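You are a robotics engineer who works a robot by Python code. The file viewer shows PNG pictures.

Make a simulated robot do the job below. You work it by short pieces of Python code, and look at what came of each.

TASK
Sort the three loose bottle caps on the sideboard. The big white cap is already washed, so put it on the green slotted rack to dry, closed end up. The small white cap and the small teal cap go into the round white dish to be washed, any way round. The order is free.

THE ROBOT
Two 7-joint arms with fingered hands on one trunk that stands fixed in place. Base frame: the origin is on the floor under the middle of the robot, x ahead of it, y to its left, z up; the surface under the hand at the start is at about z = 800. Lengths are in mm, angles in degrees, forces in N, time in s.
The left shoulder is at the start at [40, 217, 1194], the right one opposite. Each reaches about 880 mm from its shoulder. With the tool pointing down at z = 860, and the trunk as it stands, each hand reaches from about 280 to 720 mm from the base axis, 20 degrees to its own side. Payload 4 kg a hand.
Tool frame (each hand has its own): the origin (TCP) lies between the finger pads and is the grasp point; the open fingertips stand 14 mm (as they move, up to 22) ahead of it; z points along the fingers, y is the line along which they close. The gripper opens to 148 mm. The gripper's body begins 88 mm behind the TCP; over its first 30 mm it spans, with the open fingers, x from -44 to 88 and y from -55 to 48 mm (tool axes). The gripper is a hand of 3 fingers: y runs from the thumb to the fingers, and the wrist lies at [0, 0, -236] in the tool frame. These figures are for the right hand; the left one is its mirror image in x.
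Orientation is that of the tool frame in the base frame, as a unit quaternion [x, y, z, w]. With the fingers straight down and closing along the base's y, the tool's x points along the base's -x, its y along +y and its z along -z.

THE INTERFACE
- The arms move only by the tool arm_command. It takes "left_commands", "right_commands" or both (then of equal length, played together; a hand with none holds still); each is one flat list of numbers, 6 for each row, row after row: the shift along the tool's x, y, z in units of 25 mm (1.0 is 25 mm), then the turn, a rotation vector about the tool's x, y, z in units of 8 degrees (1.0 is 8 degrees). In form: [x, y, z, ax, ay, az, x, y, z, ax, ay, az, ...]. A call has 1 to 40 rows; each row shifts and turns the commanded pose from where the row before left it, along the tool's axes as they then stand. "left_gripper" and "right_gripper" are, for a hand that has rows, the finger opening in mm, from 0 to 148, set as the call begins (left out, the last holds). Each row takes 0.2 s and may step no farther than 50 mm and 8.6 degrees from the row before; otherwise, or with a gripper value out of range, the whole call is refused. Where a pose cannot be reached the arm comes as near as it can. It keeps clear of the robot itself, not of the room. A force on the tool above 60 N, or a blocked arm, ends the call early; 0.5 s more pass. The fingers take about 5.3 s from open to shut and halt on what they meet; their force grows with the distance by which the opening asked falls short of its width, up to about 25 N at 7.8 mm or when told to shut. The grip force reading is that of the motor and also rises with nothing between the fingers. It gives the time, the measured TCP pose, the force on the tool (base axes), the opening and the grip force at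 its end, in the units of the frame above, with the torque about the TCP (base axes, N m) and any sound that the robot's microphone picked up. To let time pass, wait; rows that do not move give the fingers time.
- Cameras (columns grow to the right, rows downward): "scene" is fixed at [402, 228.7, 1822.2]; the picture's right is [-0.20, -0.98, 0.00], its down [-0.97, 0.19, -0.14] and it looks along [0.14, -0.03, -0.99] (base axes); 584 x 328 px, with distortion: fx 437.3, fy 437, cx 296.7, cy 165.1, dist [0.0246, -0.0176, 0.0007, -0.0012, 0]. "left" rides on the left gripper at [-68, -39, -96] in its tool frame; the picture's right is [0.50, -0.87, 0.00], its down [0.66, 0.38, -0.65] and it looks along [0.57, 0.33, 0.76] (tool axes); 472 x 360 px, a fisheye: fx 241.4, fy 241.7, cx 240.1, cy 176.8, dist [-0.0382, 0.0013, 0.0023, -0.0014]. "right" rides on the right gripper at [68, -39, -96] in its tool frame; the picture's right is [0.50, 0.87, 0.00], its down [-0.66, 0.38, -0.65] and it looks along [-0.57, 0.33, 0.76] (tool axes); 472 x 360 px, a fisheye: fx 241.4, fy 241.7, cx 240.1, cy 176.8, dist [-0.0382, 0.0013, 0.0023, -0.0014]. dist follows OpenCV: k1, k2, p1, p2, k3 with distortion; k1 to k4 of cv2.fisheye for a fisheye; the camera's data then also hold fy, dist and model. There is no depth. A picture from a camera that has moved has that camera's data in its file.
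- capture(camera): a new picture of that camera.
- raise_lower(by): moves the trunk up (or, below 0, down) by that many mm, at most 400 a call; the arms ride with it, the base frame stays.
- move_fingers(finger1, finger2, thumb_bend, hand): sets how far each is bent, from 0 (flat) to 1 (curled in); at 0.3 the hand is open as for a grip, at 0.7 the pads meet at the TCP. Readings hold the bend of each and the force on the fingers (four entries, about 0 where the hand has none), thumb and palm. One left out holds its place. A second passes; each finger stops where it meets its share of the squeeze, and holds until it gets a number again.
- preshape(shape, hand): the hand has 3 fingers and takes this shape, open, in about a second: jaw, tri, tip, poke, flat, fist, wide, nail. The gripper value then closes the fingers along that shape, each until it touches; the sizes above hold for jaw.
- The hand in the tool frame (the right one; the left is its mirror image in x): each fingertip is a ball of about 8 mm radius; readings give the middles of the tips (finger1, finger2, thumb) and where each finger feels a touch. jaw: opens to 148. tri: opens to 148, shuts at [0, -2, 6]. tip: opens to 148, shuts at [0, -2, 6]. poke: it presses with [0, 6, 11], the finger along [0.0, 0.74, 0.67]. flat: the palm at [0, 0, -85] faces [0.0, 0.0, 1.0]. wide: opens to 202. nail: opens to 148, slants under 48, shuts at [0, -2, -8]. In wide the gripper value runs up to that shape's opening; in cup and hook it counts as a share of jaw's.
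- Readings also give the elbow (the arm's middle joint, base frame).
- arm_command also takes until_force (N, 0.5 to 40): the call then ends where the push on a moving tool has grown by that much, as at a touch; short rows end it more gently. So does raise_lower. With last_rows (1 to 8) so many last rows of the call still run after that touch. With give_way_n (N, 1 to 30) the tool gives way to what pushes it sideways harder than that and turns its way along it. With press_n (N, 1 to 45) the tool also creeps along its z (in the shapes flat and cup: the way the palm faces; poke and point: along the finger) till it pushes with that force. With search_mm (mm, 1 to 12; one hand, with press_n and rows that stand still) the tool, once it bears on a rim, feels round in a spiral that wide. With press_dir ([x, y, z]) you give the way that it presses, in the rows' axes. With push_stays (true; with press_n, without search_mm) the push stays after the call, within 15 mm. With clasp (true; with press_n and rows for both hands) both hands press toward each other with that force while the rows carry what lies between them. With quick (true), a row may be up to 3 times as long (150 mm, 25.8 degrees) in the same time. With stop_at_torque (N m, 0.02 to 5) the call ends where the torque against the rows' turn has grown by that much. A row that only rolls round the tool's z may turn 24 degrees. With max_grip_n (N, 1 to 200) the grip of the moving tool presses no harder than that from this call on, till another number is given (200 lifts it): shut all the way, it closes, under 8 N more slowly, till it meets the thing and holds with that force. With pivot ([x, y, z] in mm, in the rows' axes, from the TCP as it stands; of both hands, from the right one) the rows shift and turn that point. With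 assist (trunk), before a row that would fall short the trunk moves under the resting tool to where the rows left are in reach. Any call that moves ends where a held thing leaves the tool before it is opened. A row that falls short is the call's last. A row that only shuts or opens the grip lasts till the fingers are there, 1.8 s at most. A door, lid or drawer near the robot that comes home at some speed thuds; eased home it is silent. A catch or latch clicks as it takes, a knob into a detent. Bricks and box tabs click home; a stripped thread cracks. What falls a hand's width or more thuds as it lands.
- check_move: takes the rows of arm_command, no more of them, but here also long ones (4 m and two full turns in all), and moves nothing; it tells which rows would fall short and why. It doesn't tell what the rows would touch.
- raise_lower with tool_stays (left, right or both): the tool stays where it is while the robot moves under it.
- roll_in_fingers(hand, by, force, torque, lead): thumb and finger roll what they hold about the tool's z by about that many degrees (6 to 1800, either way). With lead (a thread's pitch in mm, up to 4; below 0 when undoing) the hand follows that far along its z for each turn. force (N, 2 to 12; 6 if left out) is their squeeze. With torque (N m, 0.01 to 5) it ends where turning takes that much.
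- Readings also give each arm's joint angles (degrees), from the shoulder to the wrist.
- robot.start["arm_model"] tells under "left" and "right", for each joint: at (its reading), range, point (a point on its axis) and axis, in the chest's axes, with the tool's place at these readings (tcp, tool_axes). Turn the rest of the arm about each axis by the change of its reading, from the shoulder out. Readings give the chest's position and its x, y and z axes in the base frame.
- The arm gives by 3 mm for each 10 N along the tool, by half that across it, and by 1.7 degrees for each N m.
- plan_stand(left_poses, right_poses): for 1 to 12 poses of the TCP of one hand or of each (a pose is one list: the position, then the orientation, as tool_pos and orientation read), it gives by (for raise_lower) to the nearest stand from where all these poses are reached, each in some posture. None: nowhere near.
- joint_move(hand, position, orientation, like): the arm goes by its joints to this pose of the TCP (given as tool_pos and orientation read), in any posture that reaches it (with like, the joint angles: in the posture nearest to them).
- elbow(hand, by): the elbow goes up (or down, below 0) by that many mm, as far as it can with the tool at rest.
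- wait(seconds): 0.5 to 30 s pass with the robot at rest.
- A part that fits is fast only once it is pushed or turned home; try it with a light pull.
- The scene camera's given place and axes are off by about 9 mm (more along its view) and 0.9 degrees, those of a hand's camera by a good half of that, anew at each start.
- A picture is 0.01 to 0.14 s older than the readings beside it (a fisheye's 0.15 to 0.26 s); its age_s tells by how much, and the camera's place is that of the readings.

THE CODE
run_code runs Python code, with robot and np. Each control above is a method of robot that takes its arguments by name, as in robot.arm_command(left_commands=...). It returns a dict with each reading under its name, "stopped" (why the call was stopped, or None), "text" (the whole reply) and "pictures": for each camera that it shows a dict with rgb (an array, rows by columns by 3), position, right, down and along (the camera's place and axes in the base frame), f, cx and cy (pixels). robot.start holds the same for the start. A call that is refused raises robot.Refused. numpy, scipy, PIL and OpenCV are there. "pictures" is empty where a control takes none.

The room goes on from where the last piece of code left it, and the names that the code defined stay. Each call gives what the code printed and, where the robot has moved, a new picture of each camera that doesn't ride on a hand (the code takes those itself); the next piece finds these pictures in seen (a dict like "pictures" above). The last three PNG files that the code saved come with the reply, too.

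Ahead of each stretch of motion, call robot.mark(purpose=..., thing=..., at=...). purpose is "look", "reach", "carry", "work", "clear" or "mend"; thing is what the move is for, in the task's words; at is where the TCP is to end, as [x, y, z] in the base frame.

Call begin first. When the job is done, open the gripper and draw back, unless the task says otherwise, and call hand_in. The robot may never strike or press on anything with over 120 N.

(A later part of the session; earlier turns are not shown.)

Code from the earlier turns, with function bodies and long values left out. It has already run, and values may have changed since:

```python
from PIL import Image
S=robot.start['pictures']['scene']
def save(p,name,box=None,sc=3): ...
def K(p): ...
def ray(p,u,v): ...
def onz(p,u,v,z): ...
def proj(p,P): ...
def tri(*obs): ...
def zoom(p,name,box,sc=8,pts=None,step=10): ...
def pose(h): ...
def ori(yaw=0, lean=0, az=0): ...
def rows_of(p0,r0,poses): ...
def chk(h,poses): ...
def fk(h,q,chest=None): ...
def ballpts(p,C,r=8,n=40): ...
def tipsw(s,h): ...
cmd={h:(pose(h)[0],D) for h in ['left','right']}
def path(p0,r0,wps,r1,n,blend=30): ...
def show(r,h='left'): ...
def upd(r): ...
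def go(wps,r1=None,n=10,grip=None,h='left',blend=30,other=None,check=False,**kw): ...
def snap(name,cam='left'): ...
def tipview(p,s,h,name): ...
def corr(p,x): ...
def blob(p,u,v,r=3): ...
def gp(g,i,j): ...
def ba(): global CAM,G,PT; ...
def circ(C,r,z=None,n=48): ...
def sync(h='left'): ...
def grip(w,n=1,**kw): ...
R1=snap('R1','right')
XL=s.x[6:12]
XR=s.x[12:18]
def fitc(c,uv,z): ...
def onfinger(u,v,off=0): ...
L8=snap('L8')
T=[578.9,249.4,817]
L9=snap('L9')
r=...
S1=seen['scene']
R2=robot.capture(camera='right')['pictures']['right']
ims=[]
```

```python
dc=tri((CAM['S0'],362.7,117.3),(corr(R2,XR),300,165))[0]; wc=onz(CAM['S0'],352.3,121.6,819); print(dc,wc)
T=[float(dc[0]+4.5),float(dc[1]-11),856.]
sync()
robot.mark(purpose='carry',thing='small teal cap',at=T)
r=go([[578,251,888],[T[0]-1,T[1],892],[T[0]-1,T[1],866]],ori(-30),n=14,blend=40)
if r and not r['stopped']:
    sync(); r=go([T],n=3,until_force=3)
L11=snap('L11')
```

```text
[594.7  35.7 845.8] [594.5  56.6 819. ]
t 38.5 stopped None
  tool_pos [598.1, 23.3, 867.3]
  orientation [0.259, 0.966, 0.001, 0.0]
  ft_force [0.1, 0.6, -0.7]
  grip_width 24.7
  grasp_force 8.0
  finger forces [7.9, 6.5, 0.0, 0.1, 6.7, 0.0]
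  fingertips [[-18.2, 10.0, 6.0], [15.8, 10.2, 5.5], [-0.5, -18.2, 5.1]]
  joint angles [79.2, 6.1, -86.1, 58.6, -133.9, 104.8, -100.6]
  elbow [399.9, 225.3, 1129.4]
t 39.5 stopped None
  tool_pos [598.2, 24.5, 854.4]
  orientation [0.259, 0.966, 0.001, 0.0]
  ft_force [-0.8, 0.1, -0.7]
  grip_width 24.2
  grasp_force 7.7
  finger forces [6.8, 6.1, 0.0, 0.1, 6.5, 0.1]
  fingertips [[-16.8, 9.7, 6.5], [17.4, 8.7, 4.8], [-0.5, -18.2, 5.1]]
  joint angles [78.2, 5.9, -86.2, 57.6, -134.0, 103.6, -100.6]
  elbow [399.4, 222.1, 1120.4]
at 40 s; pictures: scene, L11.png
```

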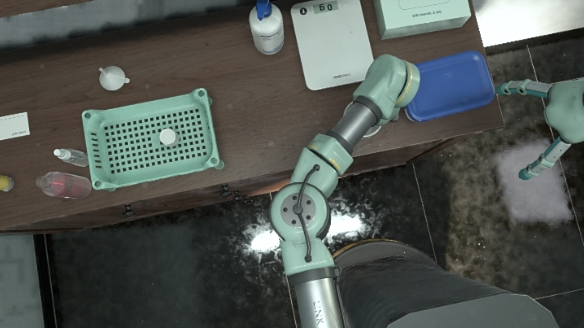

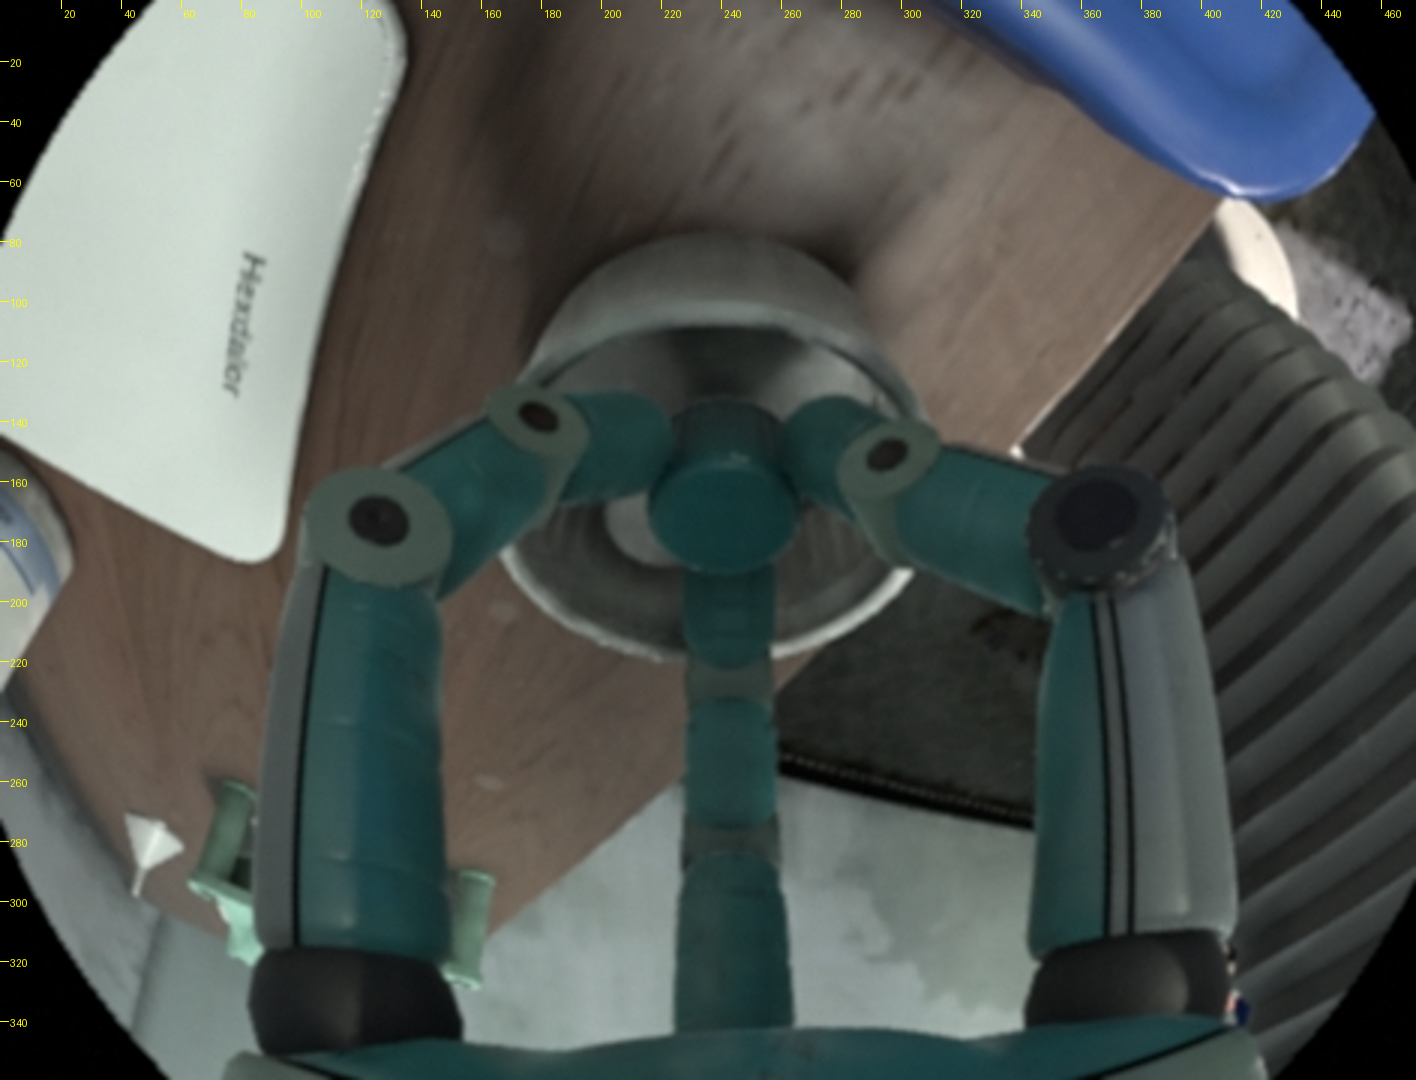

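```python
robot.mark(purpose='clear',thing='small teal cap',at=[440,220,1010])
r=grip(33)
L12=snap('L12')
if r['left_grasp_force']<1:
    sync(); p=cmd['left'][0]
    r=go([[p[0],p[1],900]],n=4)
    L13=snap('L13')
    r=go([[585,40,940],[440,220,1010]],ori(-10),n=14,grip=120,blend=40)
F=robot.capture(camera='scene')['pictures']['scene']
zoom(F,'f.png',(30,50,400,210),4,step=20)
```

```text
t 40.5 stopped None
  tool_pos [598.1, 24.4, 854.3]
  orientation [0.259, 0.966, 0.001, 0.0]
  ft_force [-0.4, 0.3, 0.2]
  grip_width 32.4
  grasp_force 0.1
  finger forces [0.0, 0.0, 0.0, 0.0, 0.4, 0.0]
  fingertips [[-20.5, 12.0, 5.6], [20.3, 10.4, 5.7], [0.2, -22.8, 5.9]]
  joint angles [78.1, 5.9, -86.2, 57.7, -134.0, 103.5, -100.6]
  elbow [399.4, 222.1, 1120.4]
t 41.8 stopped None
  tool_pos [599.4, 22.7, 899.0]
  orientation [0.259, 0.966, 0.001, 0.0]
  ft_force [-0.2, -0.3, 0.0]
  grip_width 33.8
  grasp_force 0.1
  finger forces [0.0, 0.0, 0.0, 0.0, 0.1, 0.0]
  fingertips [[-20.5, 12.0, 5.6], [21.0, 11.9, 6.3], [0.4, -24.3, 4.8]]
  joint angles [82.0, 6.5, -84.7, 59.9, -134.3, 108.9, -102.0]
  elbow [403.7, 230.6, 1148.3]
t 45.8 stopped None
  tool_pos [439.9, 221.6, 1010.3]
  orientation [0.086, 0.996, -0.002, 0.0]
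  ft_force [-0.8, -0.1, 0.5]
  grip_width 118.4
  grasp_force 0.0
  finger forces [0.0, 0.0, 0.1, 0.0, 0.0, 0.1]
  fingertips [[-59.9, 33.9, 6.4], [57.9, 34.2, 6.1], [0.2, -67.8, 5.5]]
  joint angles [89.4, 47.3, -77.7, 115.7, -129.3, 125.3, -75.3]
  elbow [306.8, 463.5, 1192.6]
at 46 s; pictures: scene, L12.png, L13.png, f.png
```

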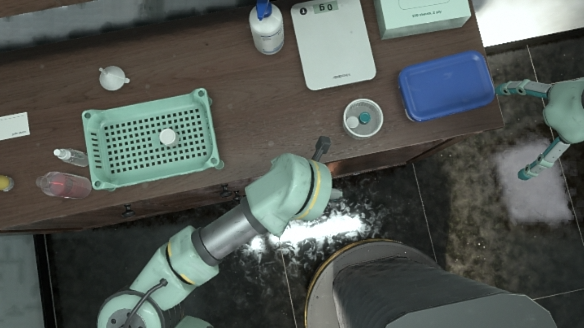

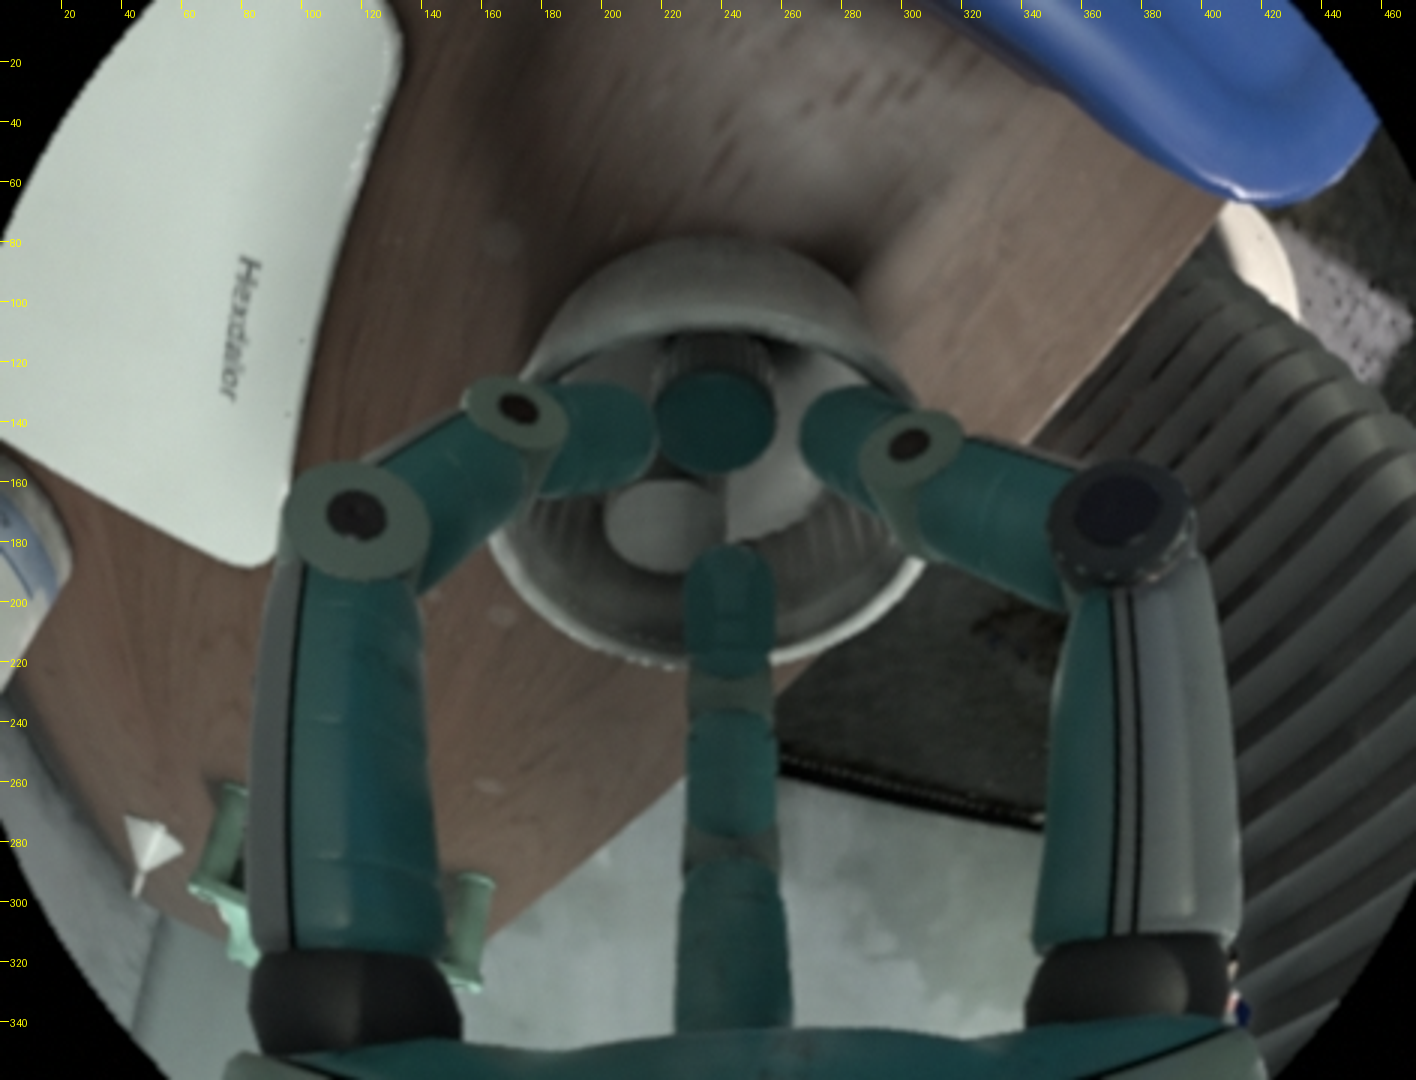

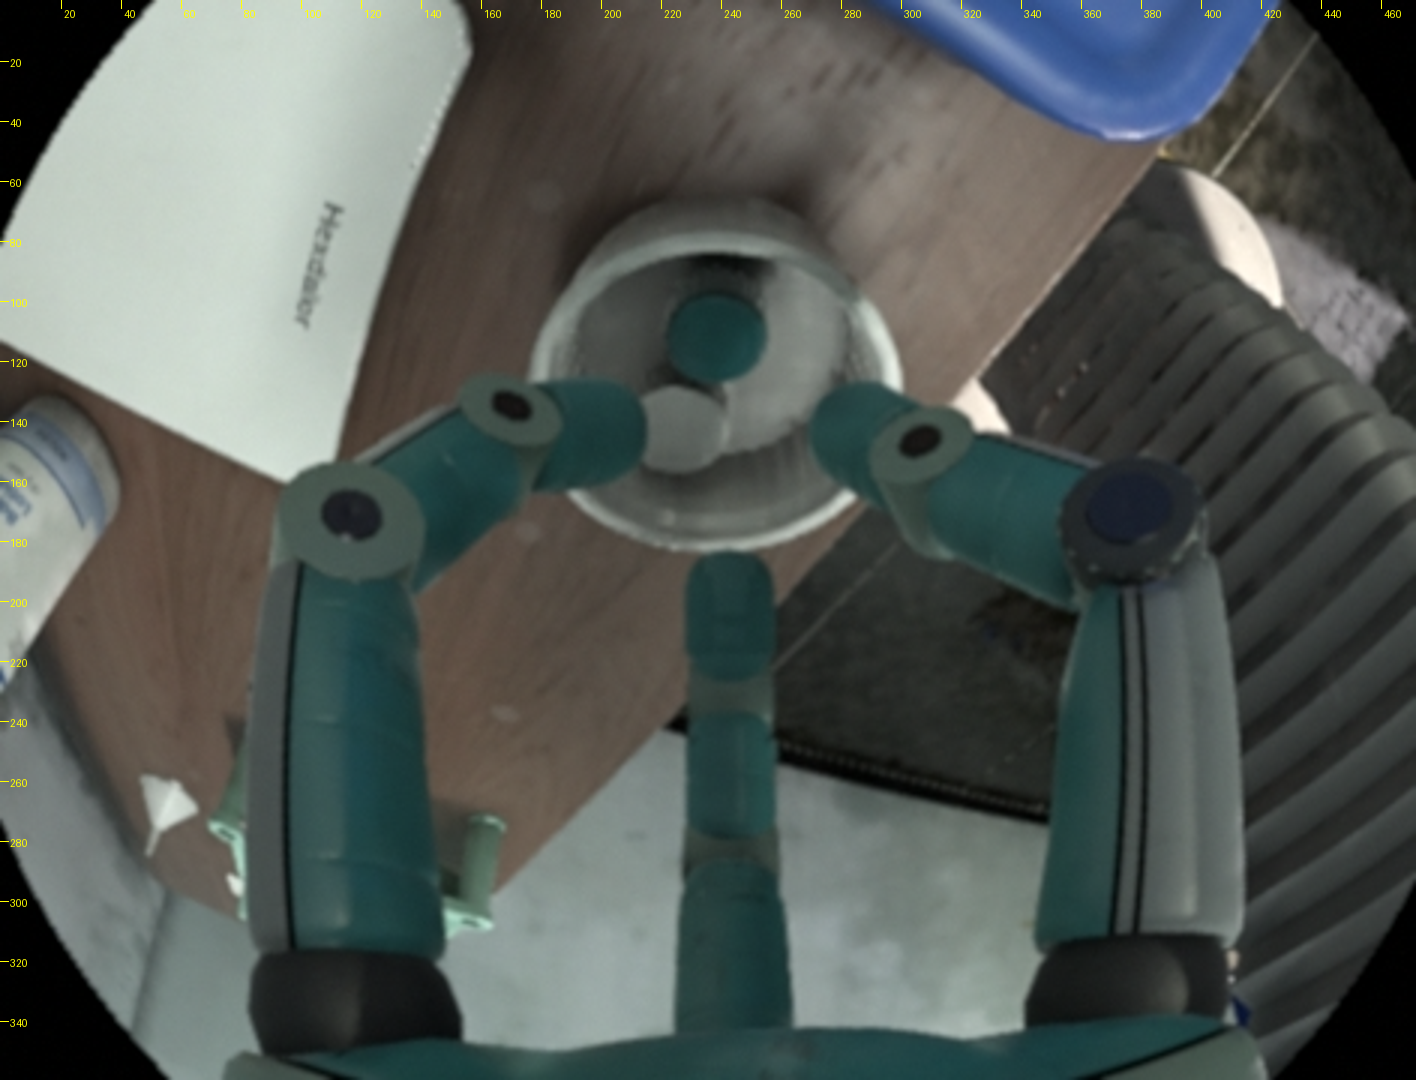

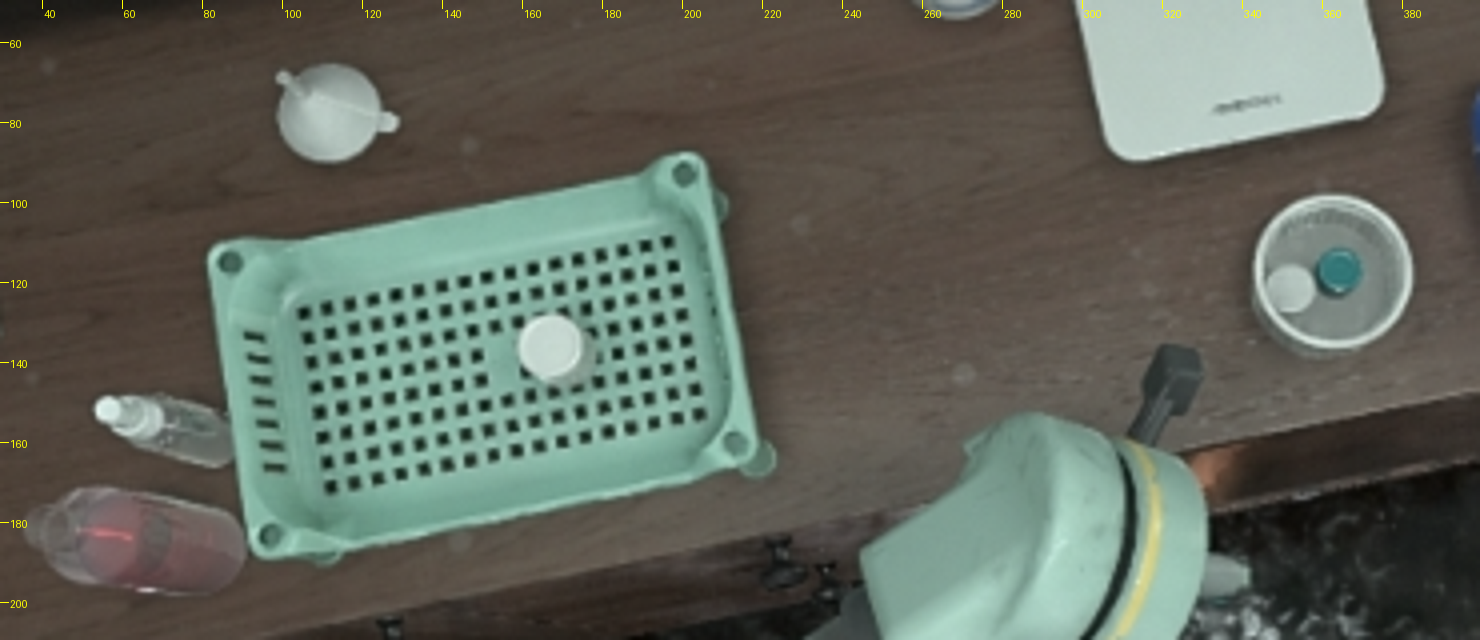

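Request:
hand_in()

```text
Handed in.
```

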